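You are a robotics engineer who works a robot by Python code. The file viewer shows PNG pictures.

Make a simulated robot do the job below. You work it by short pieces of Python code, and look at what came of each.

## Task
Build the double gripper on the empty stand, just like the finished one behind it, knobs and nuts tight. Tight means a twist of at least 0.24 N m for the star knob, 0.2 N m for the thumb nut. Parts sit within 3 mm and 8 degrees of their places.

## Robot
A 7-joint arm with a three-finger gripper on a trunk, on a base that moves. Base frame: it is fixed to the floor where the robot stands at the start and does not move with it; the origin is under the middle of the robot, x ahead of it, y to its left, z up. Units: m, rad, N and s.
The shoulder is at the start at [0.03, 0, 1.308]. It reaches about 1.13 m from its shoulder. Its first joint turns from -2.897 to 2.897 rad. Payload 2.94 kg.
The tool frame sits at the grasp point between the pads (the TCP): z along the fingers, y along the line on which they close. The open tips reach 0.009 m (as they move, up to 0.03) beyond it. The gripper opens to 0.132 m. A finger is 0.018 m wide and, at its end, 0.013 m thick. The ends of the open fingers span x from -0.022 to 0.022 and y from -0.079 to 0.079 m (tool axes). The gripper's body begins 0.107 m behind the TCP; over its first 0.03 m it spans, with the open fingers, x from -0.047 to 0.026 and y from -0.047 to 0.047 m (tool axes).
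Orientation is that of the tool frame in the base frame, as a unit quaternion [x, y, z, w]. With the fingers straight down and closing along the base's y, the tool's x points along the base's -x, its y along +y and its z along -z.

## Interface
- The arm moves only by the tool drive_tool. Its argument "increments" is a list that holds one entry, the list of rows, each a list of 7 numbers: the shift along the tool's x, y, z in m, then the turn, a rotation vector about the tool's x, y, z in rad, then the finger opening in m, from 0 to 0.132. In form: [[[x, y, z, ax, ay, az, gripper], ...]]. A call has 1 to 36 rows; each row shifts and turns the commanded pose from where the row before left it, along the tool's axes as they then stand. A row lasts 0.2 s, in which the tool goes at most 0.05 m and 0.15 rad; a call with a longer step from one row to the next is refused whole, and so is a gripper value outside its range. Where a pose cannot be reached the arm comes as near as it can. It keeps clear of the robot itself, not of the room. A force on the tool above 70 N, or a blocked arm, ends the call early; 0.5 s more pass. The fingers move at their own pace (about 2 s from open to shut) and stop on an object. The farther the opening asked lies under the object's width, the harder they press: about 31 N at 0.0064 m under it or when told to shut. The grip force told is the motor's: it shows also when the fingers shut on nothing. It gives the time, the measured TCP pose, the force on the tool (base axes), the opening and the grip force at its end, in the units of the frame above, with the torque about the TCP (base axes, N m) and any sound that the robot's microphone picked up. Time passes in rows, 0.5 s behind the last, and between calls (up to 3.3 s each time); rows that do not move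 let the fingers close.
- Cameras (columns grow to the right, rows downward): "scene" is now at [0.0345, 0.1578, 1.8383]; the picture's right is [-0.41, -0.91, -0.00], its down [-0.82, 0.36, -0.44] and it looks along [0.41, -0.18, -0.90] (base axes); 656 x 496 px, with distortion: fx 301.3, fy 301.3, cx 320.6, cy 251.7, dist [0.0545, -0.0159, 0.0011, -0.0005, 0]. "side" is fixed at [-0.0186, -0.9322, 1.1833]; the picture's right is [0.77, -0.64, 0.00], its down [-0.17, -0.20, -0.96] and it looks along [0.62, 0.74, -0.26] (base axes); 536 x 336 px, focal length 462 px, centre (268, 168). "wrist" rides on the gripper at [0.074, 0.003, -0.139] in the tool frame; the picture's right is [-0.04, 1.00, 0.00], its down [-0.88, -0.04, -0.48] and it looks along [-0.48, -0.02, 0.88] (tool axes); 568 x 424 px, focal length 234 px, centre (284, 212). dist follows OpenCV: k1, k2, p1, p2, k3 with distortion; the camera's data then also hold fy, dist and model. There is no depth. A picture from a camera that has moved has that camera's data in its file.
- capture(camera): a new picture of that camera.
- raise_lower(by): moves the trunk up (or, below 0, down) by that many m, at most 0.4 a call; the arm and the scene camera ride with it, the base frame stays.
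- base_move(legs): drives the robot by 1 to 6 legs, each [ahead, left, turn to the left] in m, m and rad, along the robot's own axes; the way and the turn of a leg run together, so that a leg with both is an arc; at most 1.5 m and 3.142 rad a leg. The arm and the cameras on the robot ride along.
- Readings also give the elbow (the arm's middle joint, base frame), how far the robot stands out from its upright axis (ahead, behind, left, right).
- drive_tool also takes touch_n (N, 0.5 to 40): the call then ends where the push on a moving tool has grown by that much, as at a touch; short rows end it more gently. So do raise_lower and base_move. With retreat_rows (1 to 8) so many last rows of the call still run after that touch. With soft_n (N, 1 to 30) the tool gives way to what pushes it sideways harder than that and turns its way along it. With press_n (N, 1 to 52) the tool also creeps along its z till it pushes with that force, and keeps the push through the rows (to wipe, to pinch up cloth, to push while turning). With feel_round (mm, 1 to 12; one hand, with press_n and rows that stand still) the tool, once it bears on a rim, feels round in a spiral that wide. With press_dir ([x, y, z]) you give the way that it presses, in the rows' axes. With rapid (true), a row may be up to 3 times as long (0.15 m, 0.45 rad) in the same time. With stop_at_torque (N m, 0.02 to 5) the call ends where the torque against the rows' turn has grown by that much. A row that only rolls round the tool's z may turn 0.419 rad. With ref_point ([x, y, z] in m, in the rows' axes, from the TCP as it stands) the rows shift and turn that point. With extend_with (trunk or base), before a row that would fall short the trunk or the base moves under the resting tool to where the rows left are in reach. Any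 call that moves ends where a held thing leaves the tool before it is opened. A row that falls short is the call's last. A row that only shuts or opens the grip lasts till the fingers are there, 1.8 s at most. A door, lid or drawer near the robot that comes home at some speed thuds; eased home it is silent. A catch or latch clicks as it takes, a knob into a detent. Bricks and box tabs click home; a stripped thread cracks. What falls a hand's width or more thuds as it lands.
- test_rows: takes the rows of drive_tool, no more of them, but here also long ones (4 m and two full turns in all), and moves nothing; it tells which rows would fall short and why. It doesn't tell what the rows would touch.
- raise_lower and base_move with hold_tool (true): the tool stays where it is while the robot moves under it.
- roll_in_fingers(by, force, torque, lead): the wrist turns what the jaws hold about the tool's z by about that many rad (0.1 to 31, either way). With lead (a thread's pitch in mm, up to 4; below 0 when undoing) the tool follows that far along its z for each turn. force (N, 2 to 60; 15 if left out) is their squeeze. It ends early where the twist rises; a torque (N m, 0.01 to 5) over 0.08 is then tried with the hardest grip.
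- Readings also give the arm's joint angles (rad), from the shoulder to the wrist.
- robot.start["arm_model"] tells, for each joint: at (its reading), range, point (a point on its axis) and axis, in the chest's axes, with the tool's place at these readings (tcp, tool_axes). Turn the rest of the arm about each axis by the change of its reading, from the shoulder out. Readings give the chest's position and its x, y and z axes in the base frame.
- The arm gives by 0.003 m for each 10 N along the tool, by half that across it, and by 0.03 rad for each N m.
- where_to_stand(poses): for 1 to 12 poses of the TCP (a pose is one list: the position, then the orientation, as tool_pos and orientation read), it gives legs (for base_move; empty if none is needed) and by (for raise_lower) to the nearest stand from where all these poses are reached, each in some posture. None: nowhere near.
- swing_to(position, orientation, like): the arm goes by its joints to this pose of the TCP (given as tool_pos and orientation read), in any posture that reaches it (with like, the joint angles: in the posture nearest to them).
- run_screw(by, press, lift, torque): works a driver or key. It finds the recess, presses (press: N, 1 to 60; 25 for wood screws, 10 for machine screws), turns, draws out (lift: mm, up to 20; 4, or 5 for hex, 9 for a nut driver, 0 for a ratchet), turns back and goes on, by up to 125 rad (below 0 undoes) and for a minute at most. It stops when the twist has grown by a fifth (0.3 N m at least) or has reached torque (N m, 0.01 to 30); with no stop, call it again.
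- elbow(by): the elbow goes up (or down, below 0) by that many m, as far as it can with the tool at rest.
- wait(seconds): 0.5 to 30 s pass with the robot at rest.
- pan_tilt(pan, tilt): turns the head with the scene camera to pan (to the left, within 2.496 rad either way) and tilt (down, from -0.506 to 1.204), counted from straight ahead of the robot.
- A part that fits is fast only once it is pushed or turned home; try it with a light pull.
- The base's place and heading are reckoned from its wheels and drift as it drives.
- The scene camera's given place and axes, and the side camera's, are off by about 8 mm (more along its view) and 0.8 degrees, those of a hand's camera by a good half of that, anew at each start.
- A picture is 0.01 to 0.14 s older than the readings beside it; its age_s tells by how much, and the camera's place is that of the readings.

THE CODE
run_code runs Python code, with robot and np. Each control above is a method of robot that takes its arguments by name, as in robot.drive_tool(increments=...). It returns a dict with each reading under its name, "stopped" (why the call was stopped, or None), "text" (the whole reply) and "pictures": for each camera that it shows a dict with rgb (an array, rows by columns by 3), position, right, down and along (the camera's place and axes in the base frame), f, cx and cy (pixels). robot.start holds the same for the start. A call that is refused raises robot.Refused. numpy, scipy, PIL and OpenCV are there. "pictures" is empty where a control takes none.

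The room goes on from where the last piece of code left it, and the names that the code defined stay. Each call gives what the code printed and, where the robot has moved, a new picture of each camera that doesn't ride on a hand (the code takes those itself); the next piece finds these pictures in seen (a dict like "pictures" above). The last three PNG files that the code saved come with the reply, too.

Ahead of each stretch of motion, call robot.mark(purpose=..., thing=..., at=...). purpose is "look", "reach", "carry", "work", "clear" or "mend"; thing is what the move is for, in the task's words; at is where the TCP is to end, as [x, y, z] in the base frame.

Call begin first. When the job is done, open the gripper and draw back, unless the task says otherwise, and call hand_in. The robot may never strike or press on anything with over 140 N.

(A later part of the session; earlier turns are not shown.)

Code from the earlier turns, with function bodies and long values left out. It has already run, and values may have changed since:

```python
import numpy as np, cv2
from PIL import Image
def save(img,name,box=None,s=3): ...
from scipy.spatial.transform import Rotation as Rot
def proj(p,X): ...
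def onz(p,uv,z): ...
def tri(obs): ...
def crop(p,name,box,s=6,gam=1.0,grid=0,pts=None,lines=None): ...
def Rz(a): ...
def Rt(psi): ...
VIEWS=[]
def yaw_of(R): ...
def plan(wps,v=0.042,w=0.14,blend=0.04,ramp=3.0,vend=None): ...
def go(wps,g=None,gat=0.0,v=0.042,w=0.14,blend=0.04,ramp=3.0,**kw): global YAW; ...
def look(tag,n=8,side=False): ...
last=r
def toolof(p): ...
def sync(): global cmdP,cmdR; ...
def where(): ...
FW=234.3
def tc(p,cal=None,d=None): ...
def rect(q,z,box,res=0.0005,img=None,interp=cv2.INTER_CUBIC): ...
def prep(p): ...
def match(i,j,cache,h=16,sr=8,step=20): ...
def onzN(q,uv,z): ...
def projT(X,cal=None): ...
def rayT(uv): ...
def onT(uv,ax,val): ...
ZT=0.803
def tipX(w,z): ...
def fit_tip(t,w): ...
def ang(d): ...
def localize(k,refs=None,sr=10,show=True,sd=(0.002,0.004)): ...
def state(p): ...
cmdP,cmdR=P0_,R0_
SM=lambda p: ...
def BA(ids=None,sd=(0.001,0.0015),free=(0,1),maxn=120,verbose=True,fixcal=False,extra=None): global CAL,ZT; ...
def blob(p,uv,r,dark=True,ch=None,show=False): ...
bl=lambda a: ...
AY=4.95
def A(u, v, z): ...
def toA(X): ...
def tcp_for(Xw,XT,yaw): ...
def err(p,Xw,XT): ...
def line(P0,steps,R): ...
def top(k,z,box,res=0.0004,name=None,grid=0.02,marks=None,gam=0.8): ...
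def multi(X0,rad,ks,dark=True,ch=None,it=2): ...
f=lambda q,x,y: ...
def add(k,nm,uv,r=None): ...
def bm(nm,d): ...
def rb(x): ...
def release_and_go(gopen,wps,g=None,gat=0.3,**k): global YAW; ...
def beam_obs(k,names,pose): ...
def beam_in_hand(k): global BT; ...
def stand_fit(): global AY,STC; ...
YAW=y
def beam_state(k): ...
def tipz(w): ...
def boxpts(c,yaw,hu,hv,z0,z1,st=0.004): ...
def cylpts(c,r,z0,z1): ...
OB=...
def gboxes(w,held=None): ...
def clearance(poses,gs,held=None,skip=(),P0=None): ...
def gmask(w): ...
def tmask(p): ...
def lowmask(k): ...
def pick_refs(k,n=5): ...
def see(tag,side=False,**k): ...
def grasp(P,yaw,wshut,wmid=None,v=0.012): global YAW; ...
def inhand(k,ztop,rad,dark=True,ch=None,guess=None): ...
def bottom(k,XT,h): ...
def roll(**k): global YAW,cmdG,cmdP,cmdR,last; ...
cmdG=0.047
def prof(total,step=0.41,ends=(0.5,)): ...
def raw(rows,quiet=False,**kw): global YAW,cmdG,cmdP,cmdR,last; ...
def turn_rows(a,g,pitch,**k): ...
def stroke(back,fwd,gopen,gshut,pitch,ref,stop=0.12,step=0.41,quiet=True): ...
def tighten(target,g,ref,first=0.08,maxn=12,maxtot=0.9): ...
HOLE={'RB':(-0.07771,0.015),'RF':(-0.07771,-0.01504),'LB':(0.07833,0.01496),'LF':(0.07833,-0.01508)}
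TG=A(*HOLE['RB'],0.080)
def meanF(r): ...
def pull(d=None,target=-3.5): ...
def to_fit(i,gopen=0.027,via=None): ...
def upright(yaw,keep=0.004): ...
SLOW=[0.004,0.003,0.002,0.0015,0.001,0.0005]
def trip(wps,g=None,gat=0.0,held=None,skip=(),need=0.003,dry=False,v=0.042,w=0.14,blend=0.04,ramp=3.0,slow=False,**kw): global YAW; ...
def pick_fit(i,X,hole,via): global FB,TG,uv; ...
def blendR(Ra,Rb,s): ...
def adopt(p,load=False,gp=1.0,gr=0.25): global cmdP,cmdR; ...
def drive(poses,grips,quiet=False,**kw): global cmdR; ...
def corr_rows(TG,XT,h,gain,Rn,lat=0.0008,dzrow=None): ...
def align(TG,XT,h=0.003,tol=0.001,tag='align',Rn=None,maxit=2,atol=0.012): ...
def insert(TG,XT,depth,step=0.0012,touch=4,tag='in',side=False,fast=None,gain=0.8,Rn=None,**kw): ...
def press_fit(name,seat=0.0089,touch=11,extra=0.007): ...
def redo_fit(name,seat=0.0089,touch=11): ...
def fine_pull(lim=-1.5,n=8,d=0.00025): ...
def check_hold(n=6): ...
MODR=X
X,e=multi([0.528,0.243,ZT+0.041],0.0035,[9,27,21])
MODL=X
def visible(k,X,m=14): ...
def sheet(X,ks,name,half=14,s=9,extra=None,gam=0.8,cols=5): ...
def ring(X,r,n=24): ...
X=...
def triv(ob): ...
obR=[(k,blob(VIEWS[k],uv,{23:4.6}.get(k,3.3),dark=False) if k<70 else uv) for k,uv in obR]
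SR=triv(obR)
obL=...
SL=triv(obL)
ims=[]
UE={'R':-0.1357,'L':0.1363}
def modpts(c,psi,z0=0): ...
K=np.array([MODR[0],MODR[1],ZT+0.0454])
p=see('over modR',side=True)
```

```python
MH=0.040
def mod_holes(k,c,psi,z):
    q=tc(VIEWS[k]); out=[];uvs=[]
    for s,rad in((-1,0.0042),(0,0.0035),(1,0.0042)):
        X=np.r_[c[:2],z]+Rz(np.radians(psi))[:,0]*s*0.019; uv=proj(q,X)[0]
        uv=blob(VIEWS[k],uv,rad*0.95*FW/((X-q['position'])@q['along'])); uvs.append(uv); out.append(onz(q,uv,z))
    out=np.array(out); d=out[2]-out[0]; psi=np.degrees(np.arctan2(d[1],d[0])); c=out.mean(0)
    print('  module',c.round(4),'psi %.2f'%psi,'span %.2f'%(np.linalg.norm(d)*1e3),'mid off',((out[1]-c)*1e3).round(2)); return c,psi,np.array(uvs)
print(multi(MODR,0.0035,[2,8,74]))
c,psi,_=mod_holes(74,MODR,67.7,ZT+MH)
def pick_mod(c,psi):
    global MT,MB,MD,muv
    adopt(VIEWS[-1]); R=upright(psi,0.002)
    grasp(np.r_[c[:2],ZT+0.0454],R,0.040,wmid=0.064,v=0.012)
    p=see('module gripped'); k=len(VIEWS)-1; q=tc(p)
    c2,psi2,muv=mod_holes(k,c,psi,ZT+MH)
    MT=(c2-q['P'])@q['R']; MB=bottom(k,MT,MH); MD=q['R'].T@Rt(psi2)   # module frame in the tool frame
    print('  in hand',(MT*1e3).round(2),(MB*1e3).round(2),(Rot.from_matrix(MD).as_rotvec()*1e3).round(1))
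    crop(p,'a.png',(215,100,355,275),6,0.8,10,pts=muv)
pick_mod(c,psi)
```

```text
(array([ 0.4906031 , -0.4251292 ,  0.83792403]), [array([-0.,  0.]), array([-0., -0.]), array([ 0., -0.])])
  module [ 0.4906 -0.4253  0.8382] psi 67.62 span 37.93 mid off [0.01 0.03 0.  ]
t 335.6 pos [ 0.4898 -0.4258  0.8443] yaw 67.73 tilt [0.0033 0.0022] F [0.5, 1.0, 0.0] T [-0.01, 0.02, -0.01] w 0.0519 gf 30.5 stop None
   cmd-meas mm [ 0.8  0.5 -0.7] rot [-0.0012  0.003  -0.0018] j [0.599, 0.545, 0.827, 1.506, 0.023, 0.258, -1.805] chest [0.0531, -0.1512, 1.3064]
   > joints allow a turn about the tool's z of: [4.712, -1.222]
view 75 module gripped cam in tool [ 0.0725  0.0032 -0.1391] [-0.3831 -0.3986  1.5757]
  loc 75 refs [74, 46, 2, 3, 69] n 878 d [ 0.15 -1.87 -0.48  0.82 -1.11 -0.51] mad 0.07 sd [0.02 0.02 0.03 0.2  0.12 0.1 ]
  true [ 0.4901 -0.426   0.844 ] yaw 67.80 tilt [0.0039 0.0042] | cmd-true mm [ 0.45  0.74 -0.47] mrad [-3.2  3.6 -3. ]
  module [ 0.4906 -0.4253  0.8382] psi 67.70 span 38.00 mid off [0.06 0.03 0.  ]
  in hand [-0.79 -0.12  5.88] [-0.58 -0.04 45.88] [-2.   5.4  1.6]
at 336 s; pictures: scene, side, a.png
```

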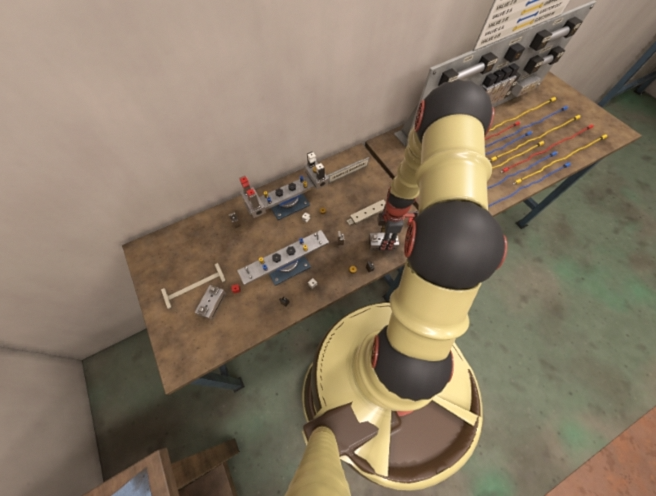

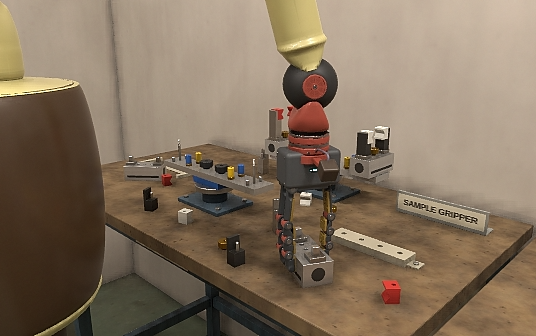

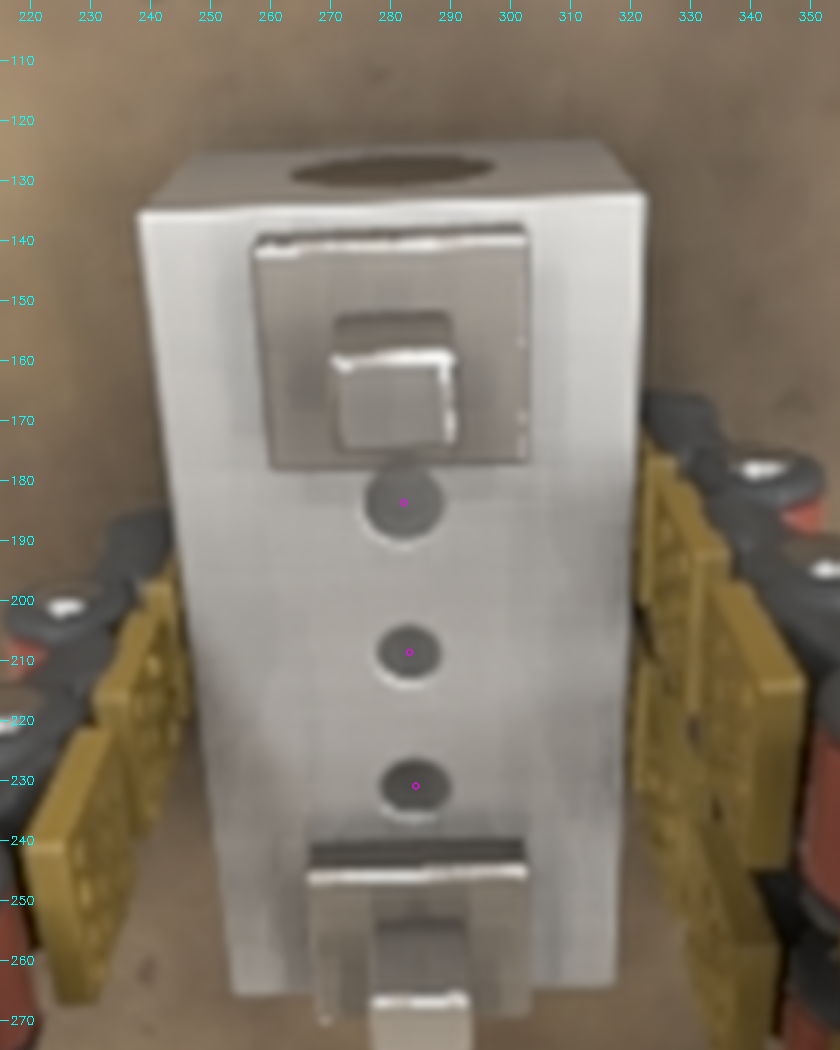

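```python
HM=((-0.053,-0.026,-0.013),(0.053,0.026,0.046))
def carry_mod(s,via):
    global TG,Rm
    adopt(VIEWS[-1],True,gp=0.6); del OB['mod'+s]
    TG=A(UE[s],0,0.1345); Rm=Rt(AY)@MD.T; T=TG+[0,0,0.006]-Rm@MB
    robot.mark(purpose='carry',thing='gripper module',at=(T-[0,0,0.0605]).tolist())
    trip([(cmdP+[0,0,0.06],cmdR)]+via+[(T+[0,0,0.035],Rm),(T,Rm)],held=HM,blend=0.045,v=0.036,slow=True)
    p=see('module pre',side=True); err(p,TG,MB)
    print('  slip px',np.array([blob(p,u,r)-u for u,r in zip(muv,(6.3,5.2,5.3))]).round(2).tolist())
    crop(p,'a.png',(215,100,355,275),6,0.8,10,pts=muv)
carry_mod('R',[([0.52,-0.35,1.01],42)])
crop(VIEWS[-1]['side'],'b.png',(210,110,300,195),12,0.8,10)
```

```text
rows 20 clear [('bstudR', 5.4, 19), ('fRF', 42.7, 19), ('fRB', 42.8, 19), ('blk2', 54.8, 1), ('st1', 75.9, 5)]
t 340.5 pos [ 0.5701 -0.1861  0.982 ] yaw 4.93 tilt [0.006  0.0003] F [-0.1, -0.4, -5.3] T [0.03, 0.02, 0.0] w 0.0515 gf 31.2 stop None
   cmd-meas mm [1.5 0.4 2.5] rot [-0.0018  0.0005  0.0001] j [0.077, 0.264, 0.742, 1.686, 0.002, 0.44, -0.168] chest [0.0548, -0.1469, 1.3052]
   > joints allow a turn about the tool's z of: [3.142, -2.793]
view 76 module pre cam in tool [ 0.0724  0.0043 -0.1403] [-0.3803 -0.3965  1.5773]
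  loc 76 refs [35, 8, 38, 10, 29] n 2753 d [-0.06 -0.6   0.17 -0.65 -2.59 -0.12] mad 0.08 sd [0.01 0.01 0.01 0.03 0.07 0.02]
  true [ 0.5712 -0.1852  0.9833] yaw 4.95 tilt [0.0062 0.0002] | cmd-true mm [ 0.33 -0.49  1.2 ] mrad [-1.8  0.7 -0.3]
  part - target mm [-0.3   0.57  4.8 ]
  slip px [[-0.3, 0.21], [-0.16, 0.18], [-0.36, 0.24]]
at 341 s; pictures: scene, side, a.png, b.png
```

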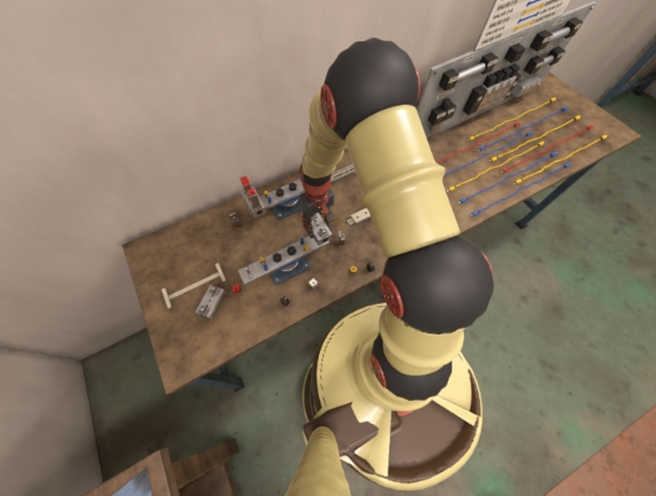

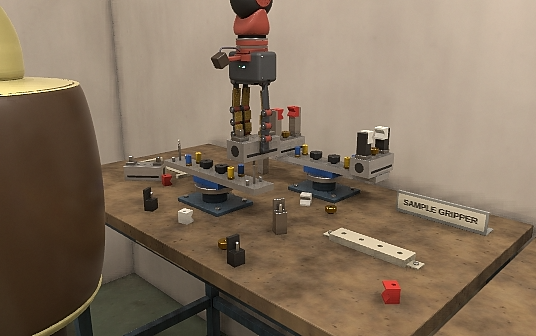

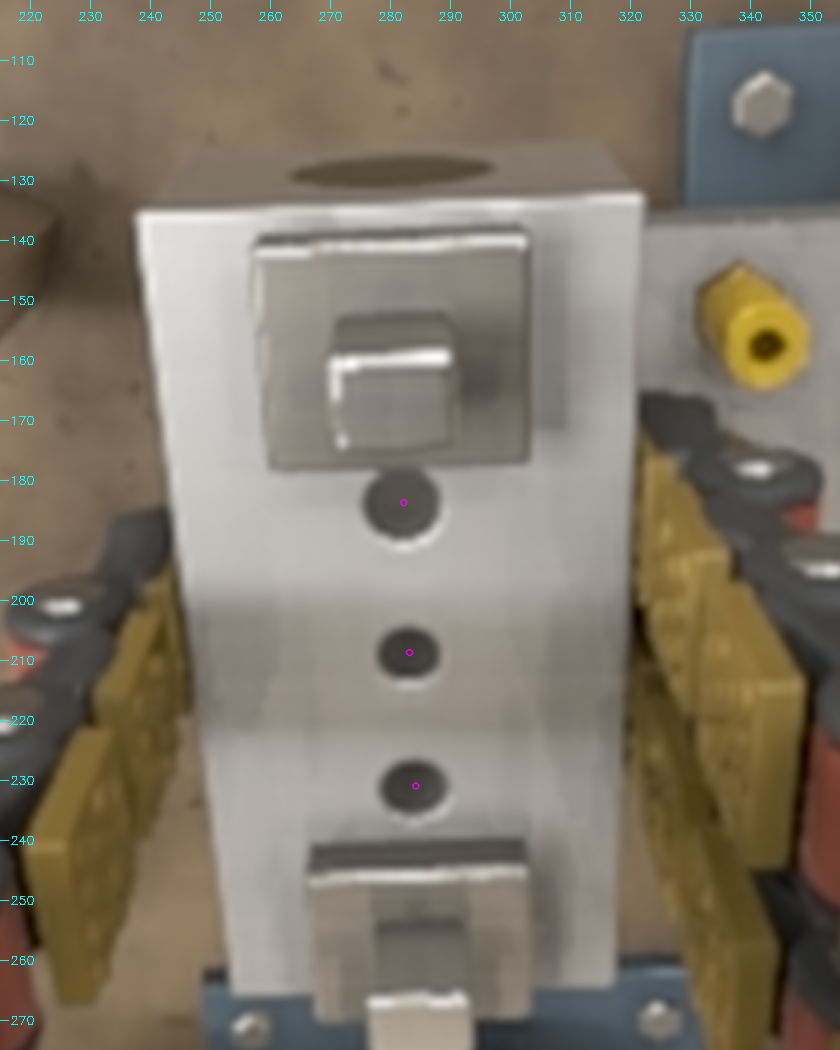

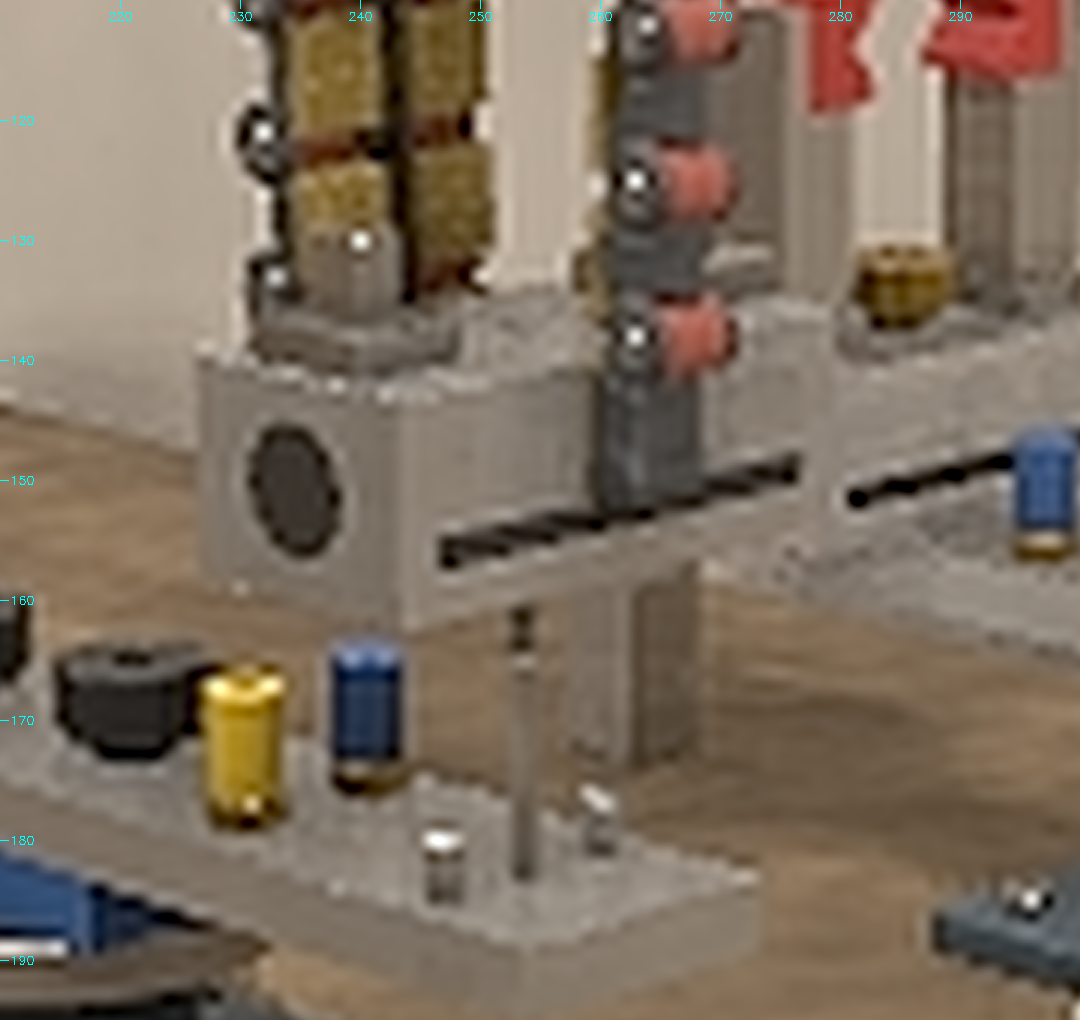

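```python
MB=MB+[-0.0001,-0.00018,0]
def mod_state():
    q=tc(VIEWS[-1]); R=q['R']@MD; print('  module yaw err %.2f'%(yaw_of(R)-AY),'tilt',R[:2,2].round(4),'slip px',np.array([blob(VIEWS[-1],u,r)-u for u,r in zip(muv,(6.3,5.2,5.3))]).round(2).tolist())
p,e=insert(TG,MB,0.039,step=0.0015,touch=5,fast=(0.003,0.036,0.0045),tag='module on stud',side=True)
mod_state()
crop(VIEWS[-1]['side'],'b.png',(210,120,300,200),12,0.8,10)
```

```text
t 343.1 pos [ 0.5717 -0.1861  0.9645] yaw 4.93 tilt [ 0.0061 -0.0017] F [-0.4, -0.4, -5.0] T [-0.01, 0.01, -0.03] w 0.0515 gf 30.6 stop stopped in row 10: the force on the tool changed by as much as was asked; the commanded pose now lies on the row's line, as far along as the tool got
   cmd-meas mm [ -0.3   0.6 -25.7] rot [0.0006 0.0004 0.0002] j [0.077, 0.298, 0.756, 1.667, 0.002, 0.408, -0.166] chest [0.0548, -0.147, 1.3052]
   > joints allow a turn about the tool's z of: [3.142, -2.793]
   > stopped in row 10: the force on the tool changed by as much as was asked; the commanded pose now lies on the row's line, as far along as the tool got
view 77 module on stud cam in tool [ 0.073   0.0036 -0.1385] [-0.3836 -0.3979  1.5777]
  loc 77 refs [76, 35, 8, 38, 10] n 3588 d [-0.74 -0.03  0.06 -0.42  0.27  0.07] mad 0.07 sd [0.01 0.01 0.01 0.02 0.05 0.02]
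  true [ 0.572  -0.1851  0.9641] yaw 4.93 tilt [0.0063 0.    ] | cmd-true mm [-0.26 -1.    0.35] mrad [-1.2  0.5  0. ]
  part - target mm [  0.55   0.46 -14.39]
  module yaw err -0.00 tilt [0.0008 0.0015] slip px [[-0.29, 0.26], [-0.17, 0.23], [-0.36, 0.25]]
at 343 s; pictures: scene, side, b.png
```

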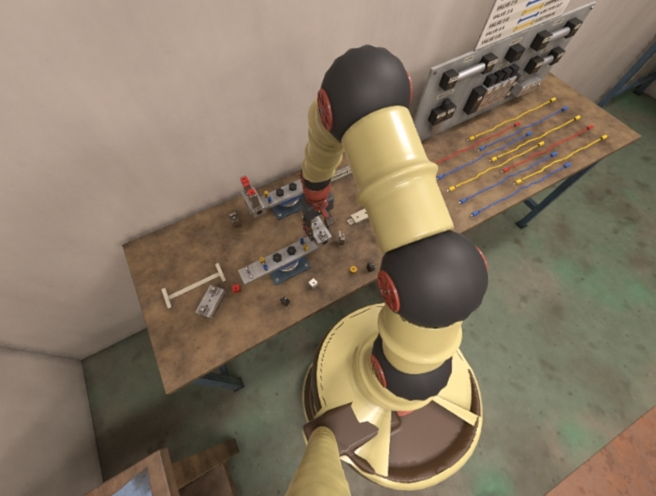

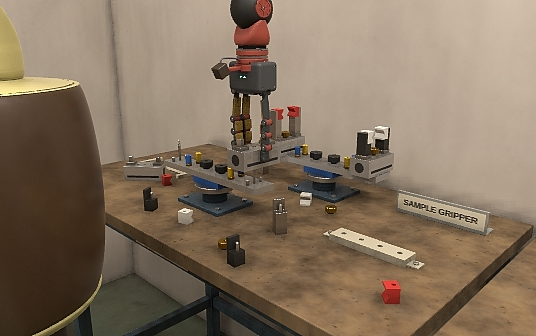

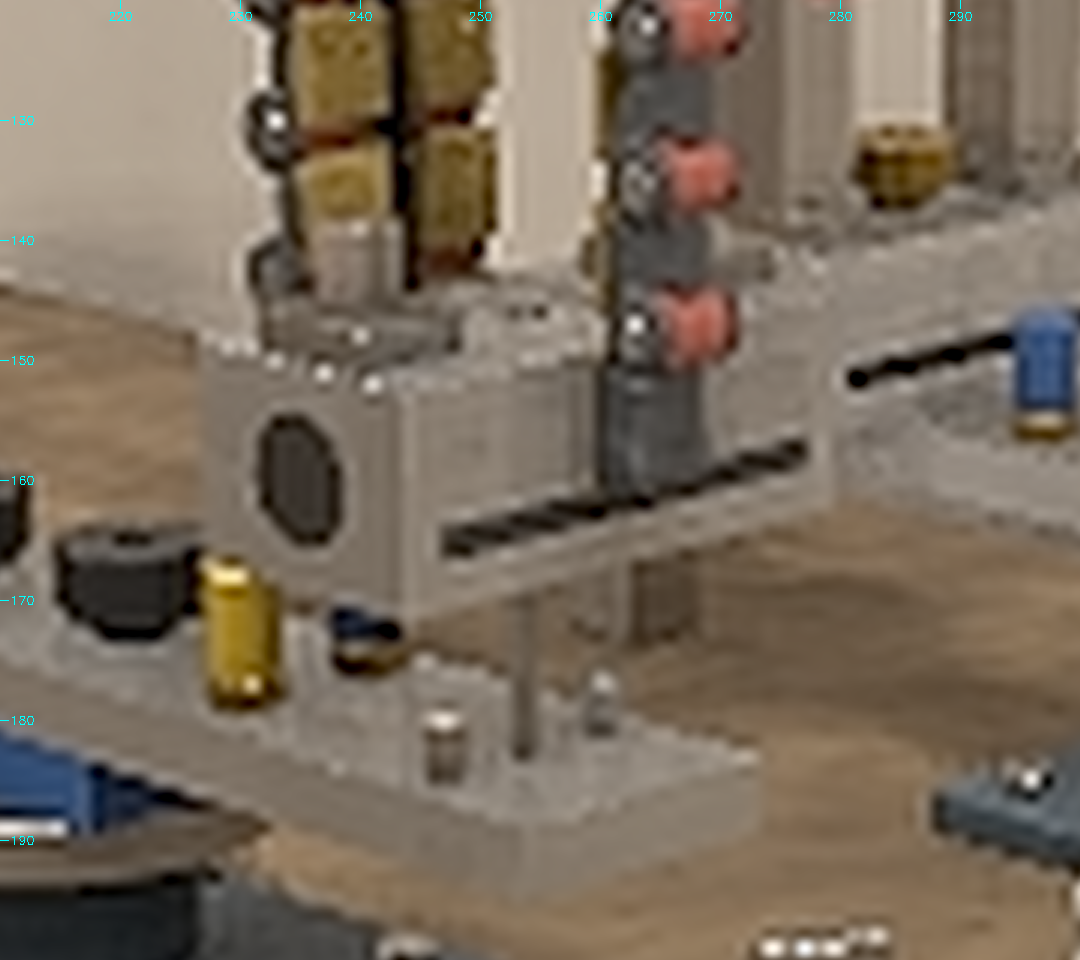

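```python
adopt(VIEWS[-1])
st=[[-0.00045,-0.0004,0.0003],[0,0,0],-0.001,-0.0012,-0.0012,-0.0015,-0.003]+[-0.0045]*3+[-0.003]
r=drive(line(cmdP,st,cmdR),cmdG,touch_n=5)
p=see('module on stud2'); e=err(p,TG,MB); mod_state()
```

```text
t 345.6 pos [ 0.5722 -0.1862  0.9385] yaw 4.93 tilt [ 0.0061 -0.0017] F [0.0, 0.1, -6.3] T [-0.02, 0.12, -0.03] w 0.0515 gf 30.8 stop None
   cmd-meas mm [-0.7  0.7  1.5] rot [0.0008 0.0002 0.0001] j [0.077, 0.344, 0.775, 1.642, 0.002, 0.37, -0.166] chest [0.0555, -0.1472, 1.3056]
   > joints allow a turn about the tool's z of: [3.142, -2.793]
view 78 module on stud2 cam in tool [ 0.0741  0.0042 -0.1401] [-0.3819 -0.3988  1.5782]
  loc 78 refs [77, 76, 35, 38, 10] n 3842 d [-0.23 -0.37 -0.31  1.02  0.41  0.62] mad 0.06 sd [0.01 0.01 0.01 0.02 0.05 0.02]
  true [ 0.5718 -0.1853  0.9393] yaw 4.92 tilt [ 0.0058 -0.    ] | cmd-true mm [-0.31 -0.2   0.7 ] mrad [-0.9 -0.1  0.2]
  part - target mm [  0.39   0.26 -39.19]
  module yaw err -0.01 tilt [0.0002 0.0015] slip px [[-0.31, 0.27], [-0.17, 0.08], [-0.36, 0.25]]
at 346 s; pictures: scene, side
```

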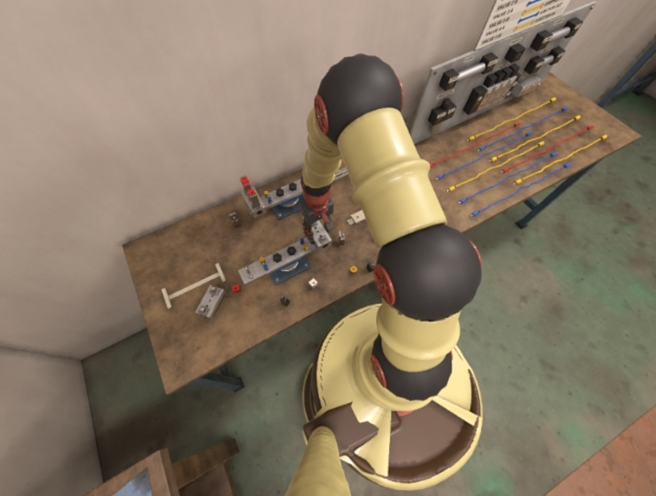

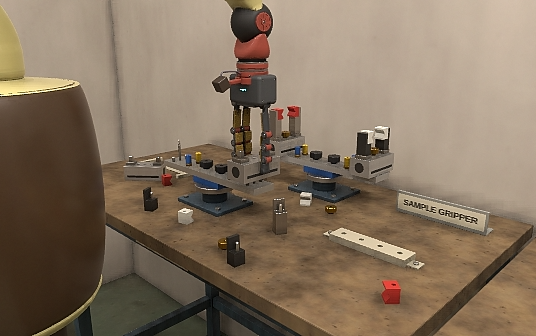

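```python
adopt(VIEWS[-1])
st=[[-0.0003,-0.0002,-0.0015]]+[-0.0015]*14
r=drive(line(cmdP,st,cmdR),cmdG,touch_n=12)
p=see('module down',side=True); e=err(p,A(UE['R'],0,0.08),MB); mod_state()
crop(VIEWS[-1]['side'],'b.png',(210,130,300,205),12,0.8,10)
crop(p,'a.png',(215,100,355,275),6,0.8,10)
```

```text
t 349.1 pos [ 0.5709 -0.1865  0.9241] yaw 4.93 tilt [ 0.0061 -0.0017] F [0.1, 0.0, -5.2] T [0.0, 0.05, 0.01] w 0.0515 gf 30.8 stop stopped in row 15: the force on the tool changed by as much as was asked; the commanded pose now lies on the row's line, as far along as the tool got
   cmd-meas mm [ 0.6  1.  -7.3] rot [0.001  0.0002 0.0001] j [0.077, 0.372, 0.785, 1.627, 0.0, 0.347, -0.164] chest [0.0553, -0.1472, 1.3056]
   > joints allow a turn about the tool's z of: [3.142, -2.793]
   > stopped in row 15: the force on the tool changed by as much as was asked; the commanded pose now lies on the row's line, as far along as the tool got
view 79 module down cam in tool [ 0.0736  0.0033 -0.1382] [-0.3811 -0.3986  1.577 ]
  loc 79 refs [78, 77, 35, 76, 38] n 4324 d [-0.02  0.31  0.8   0.84 -0.36 -0.22] mad 0.06 sd [0.01 0.01 0.01 0.02 0.04 0.02]
  true [ 0.5711 -0.1858  0.9241] yaw 4.93 tilt [ 0.006  -0.0009] | cmd-true mm [-0.25 -0.66 -0.01] mrad [ 0.   0.1 -0. ]
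  part - target mm [-0.28 -0.32  0.07]
  module yaw err -0.00 tilt [0.0004 0.0006] slip px [[-0.31, 0.29], [-0.4, 1.89], [-0.34, 0.21]]
at 349 s; pictures: scene, side, b.png, a.png
```

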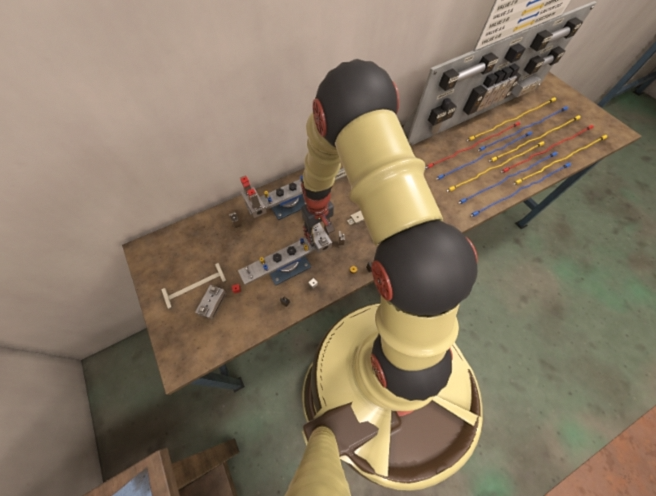

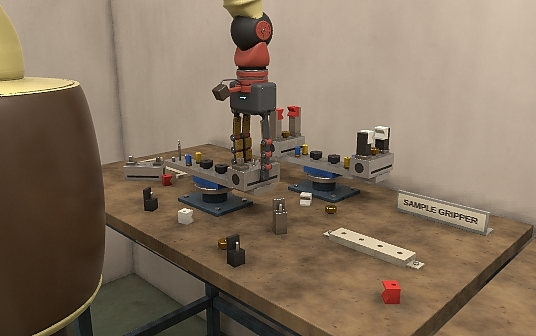

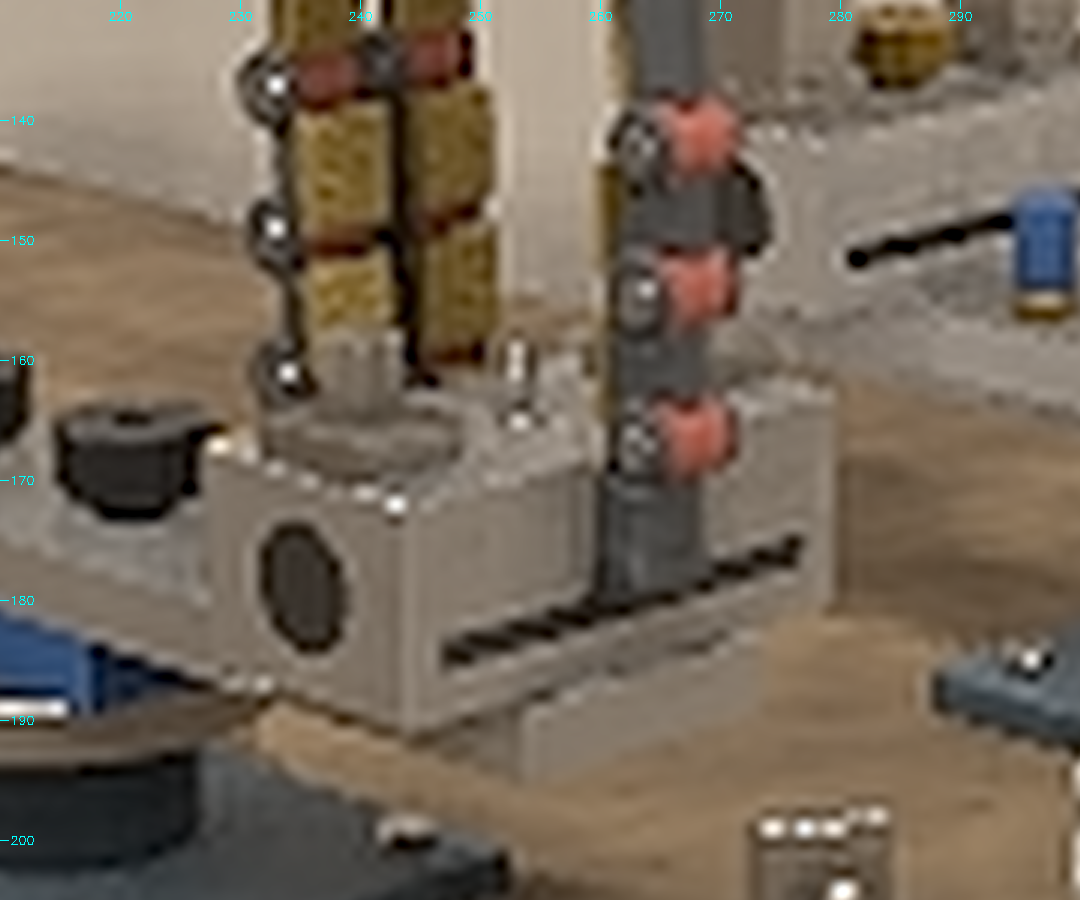

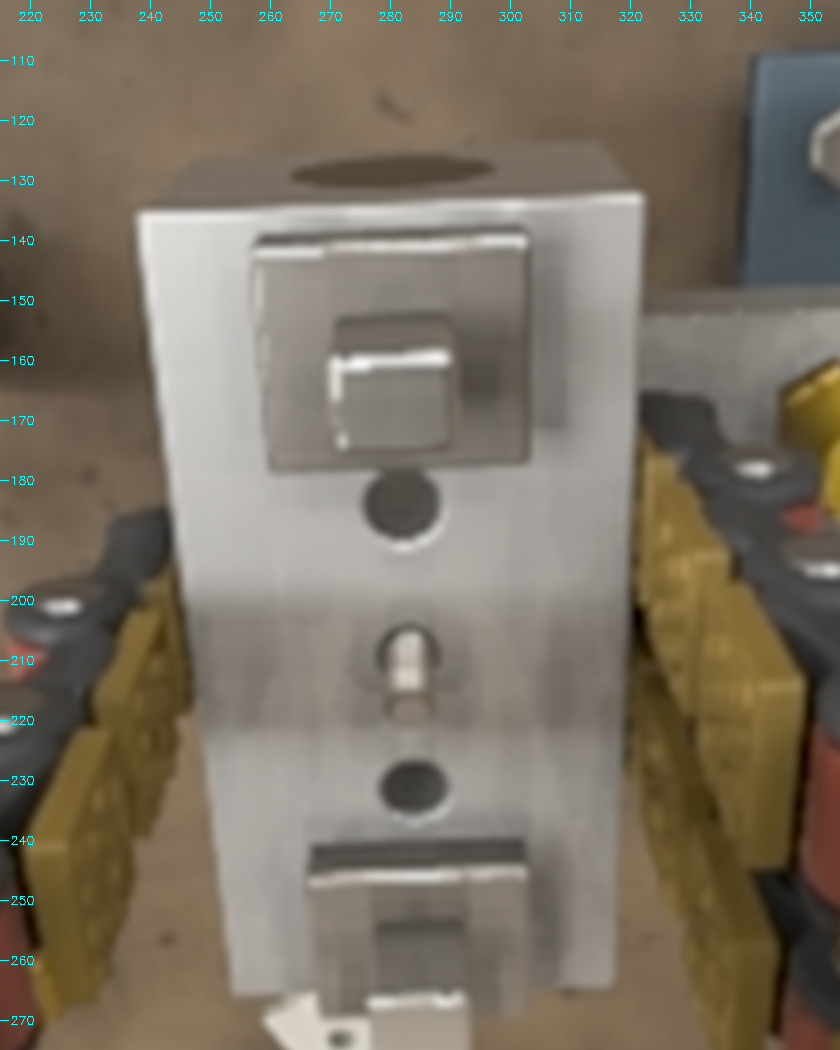

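```python
import inspect
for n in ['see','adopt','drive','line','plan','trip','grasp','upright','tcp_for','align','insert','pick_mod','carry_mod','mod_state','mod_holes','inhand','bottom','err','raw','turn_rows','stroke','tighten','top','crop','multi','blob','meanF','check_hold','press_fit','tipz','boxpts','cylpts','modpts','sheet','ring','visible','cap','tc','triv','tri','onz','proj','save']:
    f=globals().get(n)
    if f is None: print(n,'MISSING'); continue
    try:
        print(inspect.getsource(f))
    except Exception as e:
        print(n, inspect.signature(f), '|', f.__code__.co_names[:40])
print(OB.keys()); print(len(VIEWS), cmdP, cmdG, YAW)
print(last['text'])
```

```text
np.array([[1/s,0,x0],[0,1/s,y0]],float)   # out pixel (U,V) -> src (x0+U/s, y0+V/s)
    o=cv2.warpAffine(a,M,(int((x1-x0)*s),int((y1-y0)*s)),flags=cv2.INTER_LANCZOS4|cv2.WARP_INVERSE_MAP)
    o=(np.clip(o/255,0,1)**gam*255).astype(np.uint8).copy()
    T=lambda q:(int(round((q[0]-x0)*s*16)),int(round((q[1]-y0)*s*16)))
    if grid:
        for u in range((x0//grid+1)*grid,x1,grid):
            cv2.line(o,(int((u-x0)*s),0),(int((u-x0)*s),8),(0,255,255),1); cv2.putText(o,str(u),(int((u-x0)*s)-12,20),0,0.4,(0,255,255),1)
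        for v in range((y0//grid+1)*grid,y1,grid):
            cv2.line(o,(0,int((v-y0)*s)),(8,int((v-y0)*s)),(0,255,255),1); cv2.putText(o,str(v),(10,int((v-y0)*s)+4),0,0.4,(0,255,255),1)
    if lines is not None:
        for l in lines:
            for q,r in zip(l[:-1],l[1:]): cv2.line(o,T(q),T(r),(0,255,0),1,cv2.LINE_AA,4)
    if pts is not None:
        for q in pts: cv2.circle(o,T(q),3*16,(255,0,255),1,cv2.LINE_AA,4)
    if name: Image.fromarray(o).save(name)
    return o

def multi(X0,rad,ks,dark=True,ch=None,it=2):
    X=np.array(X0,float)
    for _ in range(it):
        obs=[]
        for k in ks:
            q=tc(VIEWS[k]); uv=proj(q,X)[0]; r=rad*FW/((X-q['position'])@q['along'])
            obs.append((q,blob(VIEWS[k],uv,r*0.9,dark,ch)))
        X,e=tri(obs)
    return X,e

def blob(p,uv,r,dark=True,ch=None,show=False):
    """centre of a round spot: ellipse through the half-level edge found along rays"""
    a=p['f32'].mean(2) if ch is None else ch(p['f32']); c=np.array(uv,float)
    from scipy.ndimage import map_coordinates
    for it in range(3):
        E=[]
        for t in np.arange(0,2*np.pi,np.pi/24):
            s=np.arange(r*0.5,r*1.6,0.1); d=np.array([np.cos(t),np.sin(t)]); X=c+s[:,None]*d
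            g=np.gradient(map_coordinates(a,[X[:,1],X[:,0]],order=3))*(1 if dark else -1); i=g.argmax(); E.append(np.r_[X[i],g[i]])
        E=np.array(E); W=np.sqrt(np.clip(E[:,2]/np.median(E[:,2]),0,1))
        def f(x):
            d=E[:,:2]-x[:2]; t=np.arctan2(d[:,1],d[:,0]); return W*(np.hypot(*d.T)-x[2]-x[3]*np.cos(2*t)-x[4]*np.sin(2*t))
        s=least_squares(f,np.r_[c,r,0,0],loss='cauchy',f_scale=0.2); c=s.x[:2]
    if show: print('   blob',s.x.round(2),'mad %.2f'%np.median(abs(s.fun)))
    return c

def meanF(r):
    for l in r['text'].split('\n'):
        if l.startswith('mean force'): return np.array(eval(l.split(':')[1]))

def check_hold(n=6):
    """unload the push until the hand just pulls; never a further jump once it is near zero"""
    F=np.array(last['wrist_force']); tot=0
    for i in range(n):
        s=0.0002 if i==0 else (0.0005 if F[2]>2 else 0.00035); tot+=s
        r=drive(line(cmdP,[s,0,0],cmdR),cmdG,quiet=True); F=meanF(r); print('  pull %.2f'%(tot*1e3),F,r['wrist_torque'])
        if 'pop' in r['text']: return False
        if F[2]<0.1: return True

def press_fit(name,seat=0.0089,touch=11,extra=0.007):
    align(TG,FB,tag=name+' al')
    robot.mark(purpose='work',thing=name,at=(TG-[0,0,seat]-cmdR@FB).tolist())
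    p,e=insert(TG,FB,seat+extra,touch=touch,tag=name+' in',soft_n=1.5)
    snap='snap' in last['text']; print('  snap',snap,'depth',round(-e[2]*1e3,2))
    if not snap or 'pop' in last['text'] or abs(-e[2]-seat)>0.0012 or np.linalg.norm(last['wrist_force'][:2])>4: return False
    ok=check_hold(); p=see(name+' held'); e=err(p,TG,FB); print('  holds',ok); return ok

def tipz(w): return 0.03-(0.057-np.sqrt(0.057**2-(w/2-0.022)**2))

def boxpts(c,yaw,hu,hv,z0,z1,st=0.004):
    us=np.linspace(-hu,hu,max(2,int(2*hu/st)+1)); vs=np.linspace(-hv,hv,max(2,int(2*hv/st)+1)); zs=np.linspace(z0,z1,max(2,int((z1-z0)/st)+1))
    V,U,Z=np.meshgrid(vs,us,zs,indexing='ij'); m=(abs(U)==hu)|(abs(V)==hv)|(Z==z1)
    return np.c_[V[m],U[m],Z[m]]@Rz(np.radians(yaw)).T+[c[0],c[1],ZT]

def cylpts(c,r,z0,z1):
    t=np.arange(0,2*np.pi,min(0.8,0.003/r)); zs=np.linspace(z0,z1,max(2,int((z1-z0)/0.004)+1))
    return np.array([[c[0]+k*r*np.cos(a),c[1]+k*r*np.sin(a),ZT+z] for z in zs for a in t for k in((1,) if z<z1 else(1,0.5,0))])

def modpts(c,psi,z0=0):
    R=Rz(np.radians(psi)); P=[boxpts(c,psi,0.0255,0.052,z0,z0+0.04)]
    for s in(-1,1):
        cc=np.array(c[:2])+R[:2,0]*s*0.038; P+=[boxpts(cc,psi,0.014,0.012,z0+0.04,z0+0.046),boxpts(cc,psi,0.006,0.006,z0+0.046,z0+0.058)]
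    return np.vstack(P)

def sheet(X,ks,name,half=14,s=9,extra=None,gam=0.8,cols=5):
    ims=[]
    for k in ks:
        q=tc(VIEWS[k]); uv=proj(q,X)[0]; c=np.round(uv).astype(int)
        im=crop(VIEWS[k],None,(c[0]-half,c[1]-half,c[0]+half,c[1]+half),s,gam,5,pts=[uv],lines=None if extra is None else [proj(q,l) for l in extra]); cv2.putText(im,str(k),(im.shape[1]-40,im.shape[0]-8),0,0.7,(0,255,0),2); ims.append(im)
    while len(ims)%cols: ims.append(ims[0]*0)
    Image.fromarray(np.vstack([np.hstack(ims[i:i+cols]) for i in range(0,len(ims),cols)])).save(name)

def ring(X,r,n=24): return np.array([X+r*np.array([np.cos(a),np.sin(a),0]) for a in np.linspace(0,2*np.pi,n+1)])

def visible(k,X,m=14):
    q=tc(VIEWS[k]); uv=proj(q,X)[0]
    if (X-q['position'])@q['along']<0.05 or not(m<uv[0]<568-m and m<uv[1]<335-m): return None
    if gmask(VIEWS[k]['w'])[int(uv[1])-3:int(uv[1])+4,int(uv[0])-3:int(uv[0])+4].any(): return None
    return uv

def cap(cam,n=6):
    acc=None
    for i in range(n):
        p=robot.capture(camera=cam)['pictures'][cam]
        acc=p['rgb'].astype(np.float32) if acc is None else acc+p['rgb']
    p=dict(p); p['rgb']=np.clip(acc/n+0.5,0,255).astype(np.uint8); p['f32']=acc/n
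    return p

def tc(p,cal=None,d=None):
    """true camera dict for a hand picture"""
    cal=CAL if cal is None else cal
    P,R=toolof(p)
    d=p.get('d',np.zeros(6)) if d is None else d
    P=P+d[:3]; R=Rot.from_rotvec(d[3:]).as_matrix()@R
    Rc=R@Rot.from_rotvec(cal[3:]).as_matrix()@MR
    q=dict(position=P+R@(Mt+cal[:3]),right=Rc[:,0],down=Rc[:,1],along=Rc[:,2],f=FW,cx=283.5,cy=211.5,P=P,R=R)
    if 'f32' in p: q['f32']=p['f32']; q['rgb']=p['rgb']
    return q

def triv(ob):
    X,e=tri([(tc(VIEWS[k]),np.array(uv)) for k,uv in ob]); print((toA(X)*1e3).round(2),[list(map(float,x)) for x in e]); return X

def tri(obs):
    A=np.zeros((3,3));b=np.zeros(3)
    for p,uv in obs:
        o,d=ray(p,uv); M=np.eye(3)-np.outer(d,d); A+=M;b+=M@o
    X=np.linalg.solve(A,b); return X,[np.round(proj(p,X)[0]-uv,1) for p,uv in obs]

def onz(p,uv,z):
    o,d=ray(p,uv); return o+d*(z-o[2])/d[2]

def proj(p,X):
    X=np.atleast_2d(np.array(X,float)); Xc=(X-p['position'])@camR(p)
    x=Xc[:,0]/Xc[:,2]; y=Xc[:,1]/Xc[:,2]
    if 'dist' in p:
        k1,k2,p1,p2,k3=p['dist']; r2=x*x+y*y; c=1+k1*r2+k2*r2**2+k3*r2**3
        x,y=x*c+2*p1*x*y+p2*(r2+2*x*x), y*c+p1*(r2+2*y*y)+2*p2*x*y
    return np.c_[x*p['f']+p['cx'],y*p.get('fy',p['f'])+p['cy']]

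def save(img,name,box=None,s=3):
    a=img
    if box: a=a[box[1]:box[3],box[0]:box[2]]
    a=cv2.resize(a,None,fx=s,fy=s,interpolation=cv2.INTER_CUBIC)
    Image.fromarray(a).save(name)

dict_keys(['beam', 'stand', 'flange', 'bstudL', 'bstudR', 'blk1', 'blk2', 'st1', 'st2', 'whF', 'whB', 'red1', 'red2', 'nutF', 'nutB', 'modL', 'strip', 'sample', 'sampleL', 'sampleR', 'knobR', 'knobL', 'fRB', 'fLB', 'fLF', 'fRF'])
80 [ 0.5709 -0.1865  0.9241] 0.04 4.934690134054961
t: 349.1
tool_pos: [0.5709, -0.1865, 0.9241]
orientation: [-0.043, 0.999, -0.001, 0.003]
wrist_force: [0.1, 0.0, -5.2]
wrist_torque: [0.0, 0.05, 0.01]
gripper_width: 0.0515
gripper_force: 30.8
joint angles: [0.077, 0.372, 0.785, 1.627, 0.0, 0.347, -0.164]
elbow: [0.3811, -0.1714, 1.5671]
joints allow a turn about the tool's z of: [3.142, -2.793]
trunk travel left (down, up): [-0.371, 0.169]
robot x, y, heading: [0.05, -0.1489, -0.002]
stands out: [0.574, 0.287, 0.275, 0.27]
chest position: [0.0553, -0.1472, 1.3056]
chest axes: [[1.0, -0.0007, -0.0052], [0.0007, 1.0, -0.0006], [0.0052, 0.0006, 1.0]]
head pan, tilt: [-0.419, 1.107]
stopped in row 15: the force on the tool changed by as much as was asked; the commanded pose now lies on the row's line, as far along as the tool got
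at 349 s; pictures: none, as the robot has not moved
```

```python
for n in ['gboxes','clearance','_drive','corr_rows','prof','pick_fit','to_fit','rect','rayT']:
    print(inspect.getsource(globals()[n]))
save(VIEWS[79]['rgb'],'a.png',s=2)
print(MODL,MH,HM.shape,SLOW)
```

```text
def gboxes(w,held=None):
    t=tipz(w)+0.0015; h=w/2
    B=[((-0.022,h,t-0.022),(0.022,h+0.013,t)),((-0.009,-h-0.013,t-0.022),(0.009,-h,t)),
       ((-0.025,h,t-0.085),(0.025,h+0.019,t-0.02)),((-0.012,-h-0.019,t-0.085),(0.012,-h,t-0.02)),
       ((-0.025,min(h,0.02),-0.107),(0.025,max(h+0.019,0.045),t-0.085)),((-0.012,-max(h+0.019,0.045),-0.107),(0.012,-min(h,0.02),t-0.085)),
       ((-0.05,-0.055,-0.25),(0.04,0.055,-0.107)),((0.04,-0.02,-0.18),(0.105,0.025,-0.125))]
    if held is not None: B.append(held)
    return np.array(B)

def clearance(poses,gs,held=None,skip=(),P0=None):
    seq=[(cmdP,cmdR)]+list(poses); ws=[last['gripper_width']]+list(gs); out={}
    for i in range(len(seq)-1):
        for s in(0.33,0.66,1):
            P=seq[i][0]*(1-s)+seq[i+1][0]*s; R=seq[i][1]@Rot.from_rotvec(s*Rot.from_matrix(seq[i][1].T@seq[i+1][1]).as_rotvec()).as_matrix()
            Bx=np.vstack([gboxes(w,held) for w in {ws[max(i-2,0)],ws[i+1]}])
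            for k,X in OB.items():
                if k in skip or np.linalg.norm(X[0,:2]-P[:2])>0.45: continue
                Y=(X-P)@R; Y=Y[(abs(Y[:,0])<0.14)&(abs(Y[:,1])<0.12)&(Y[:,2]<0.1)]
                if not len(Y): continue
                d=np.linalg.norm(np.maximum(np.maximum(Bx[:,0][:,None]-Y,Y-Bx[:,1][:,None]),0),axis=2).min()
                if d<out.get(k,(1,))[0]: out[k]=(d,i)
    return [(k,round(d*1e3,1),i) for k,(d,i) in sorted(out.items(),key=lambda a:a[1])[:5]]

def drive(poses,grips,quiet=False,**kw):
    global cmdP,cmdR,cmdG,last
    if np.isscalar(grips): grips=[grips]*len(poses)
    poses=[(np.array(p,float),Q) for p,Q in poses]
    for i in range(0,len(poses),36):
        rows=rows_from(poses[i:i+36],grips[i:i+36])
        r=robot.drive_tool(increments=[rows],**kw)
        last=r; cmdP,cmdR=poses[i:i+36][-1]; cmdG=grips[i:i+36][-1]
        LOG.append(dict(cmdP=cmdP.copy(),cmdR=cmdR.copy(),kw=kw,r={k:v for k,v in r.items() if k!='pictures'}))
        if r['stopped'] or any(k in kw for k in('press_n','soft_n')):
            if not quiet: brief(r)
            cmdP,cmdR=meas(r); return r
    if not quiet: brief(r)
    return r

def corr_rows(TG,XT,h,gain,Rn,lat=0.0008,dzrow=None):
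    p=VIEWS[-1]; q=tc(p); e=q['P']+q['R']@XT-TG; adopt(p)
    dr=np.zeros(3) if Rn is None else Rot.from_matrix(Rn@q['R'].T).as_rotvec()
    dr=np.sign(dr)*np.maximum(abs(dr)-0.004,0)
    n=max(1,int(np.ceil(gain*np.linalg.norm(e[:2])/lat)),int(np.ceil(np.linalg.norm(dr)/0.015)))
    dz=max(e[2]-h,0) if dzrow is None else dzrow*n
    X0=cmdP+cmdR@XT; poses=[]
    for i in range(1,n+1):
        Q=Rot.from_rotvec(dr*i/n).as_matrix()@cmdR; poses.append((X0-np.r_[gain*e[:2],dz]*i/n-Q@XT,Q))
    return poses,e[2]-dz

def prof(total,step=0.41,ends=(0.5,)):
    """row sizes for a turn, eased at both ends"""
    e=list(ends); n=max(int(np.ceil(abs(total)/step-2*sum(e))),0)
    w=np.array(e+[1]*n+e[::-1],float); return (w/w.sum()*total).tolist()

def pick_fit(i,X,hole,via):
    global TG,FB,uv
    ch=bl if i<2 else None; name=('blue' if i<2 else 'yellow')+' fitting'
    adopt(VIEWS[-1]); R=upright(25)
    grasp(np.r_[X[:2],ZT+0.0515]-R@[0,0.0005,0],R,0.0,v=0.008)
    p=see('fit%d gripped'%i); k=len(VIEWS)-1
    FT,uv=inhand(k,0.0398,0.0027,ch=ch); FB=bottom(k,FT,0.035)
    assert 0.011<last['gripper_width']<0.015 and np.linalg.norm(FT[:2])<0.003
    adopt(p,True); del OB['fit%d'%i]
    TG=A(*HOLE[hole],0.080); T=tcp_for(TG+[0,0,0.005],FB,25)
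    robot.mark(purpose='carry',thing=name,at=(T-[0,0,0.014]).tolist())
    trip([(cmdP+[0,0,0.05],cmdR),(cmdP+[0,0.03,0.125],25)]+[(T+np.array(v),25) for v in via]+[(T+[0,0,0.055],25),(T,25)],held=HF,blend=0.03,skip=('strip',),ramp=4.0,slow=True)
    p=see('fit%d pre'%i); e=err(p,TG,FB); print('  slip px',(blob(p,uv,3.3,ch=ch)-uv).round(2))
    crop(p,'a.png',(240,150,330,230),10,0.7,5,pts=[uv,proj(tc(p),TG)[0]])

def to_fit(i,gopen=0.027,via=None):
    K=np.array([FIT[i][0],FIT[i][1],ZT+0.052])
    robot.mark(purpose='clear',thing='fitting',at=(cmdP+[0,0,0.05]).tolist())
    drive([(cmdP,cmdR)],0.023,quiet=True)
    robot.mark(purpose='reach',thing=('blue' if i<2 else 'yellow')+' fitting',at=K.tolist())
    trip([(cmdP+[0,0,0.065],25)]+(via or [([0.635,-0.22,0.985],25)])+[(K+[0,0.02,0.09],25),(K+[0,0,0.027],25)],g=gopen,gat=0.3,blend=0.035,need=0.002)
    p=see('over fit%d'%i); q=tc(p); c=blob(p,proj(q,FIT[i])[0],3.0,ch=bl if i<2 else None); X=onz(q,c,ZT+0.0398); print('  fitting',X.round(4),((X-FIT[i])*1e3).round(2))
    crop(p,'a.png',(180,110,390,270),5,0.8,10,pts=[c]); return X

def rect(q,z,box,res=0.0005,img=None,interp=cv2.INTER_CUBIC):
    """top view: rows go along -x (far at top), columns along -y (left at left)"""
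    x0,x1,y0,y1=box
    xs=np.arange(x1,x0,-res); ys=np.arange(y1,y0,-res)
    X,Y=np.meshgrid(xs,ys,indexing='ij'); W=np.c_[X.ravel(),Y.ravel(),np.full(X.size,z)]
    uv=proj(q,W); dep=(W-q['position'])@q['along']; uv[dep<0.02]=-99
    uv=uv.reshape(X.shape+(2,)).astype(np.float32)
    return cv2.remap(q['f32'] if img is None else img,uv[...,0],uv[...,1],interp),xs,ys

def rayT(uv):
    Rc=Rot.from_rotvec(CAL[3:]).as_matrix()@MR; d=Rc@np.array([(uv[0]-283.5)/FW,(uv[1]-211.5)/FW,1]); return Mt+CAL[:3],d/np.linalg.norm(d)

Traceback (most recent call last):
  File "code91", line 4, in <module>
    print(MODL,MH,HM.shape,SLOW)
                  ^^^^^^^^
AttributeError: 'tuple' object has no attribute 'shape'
at 349 s; pictures: a.png
```

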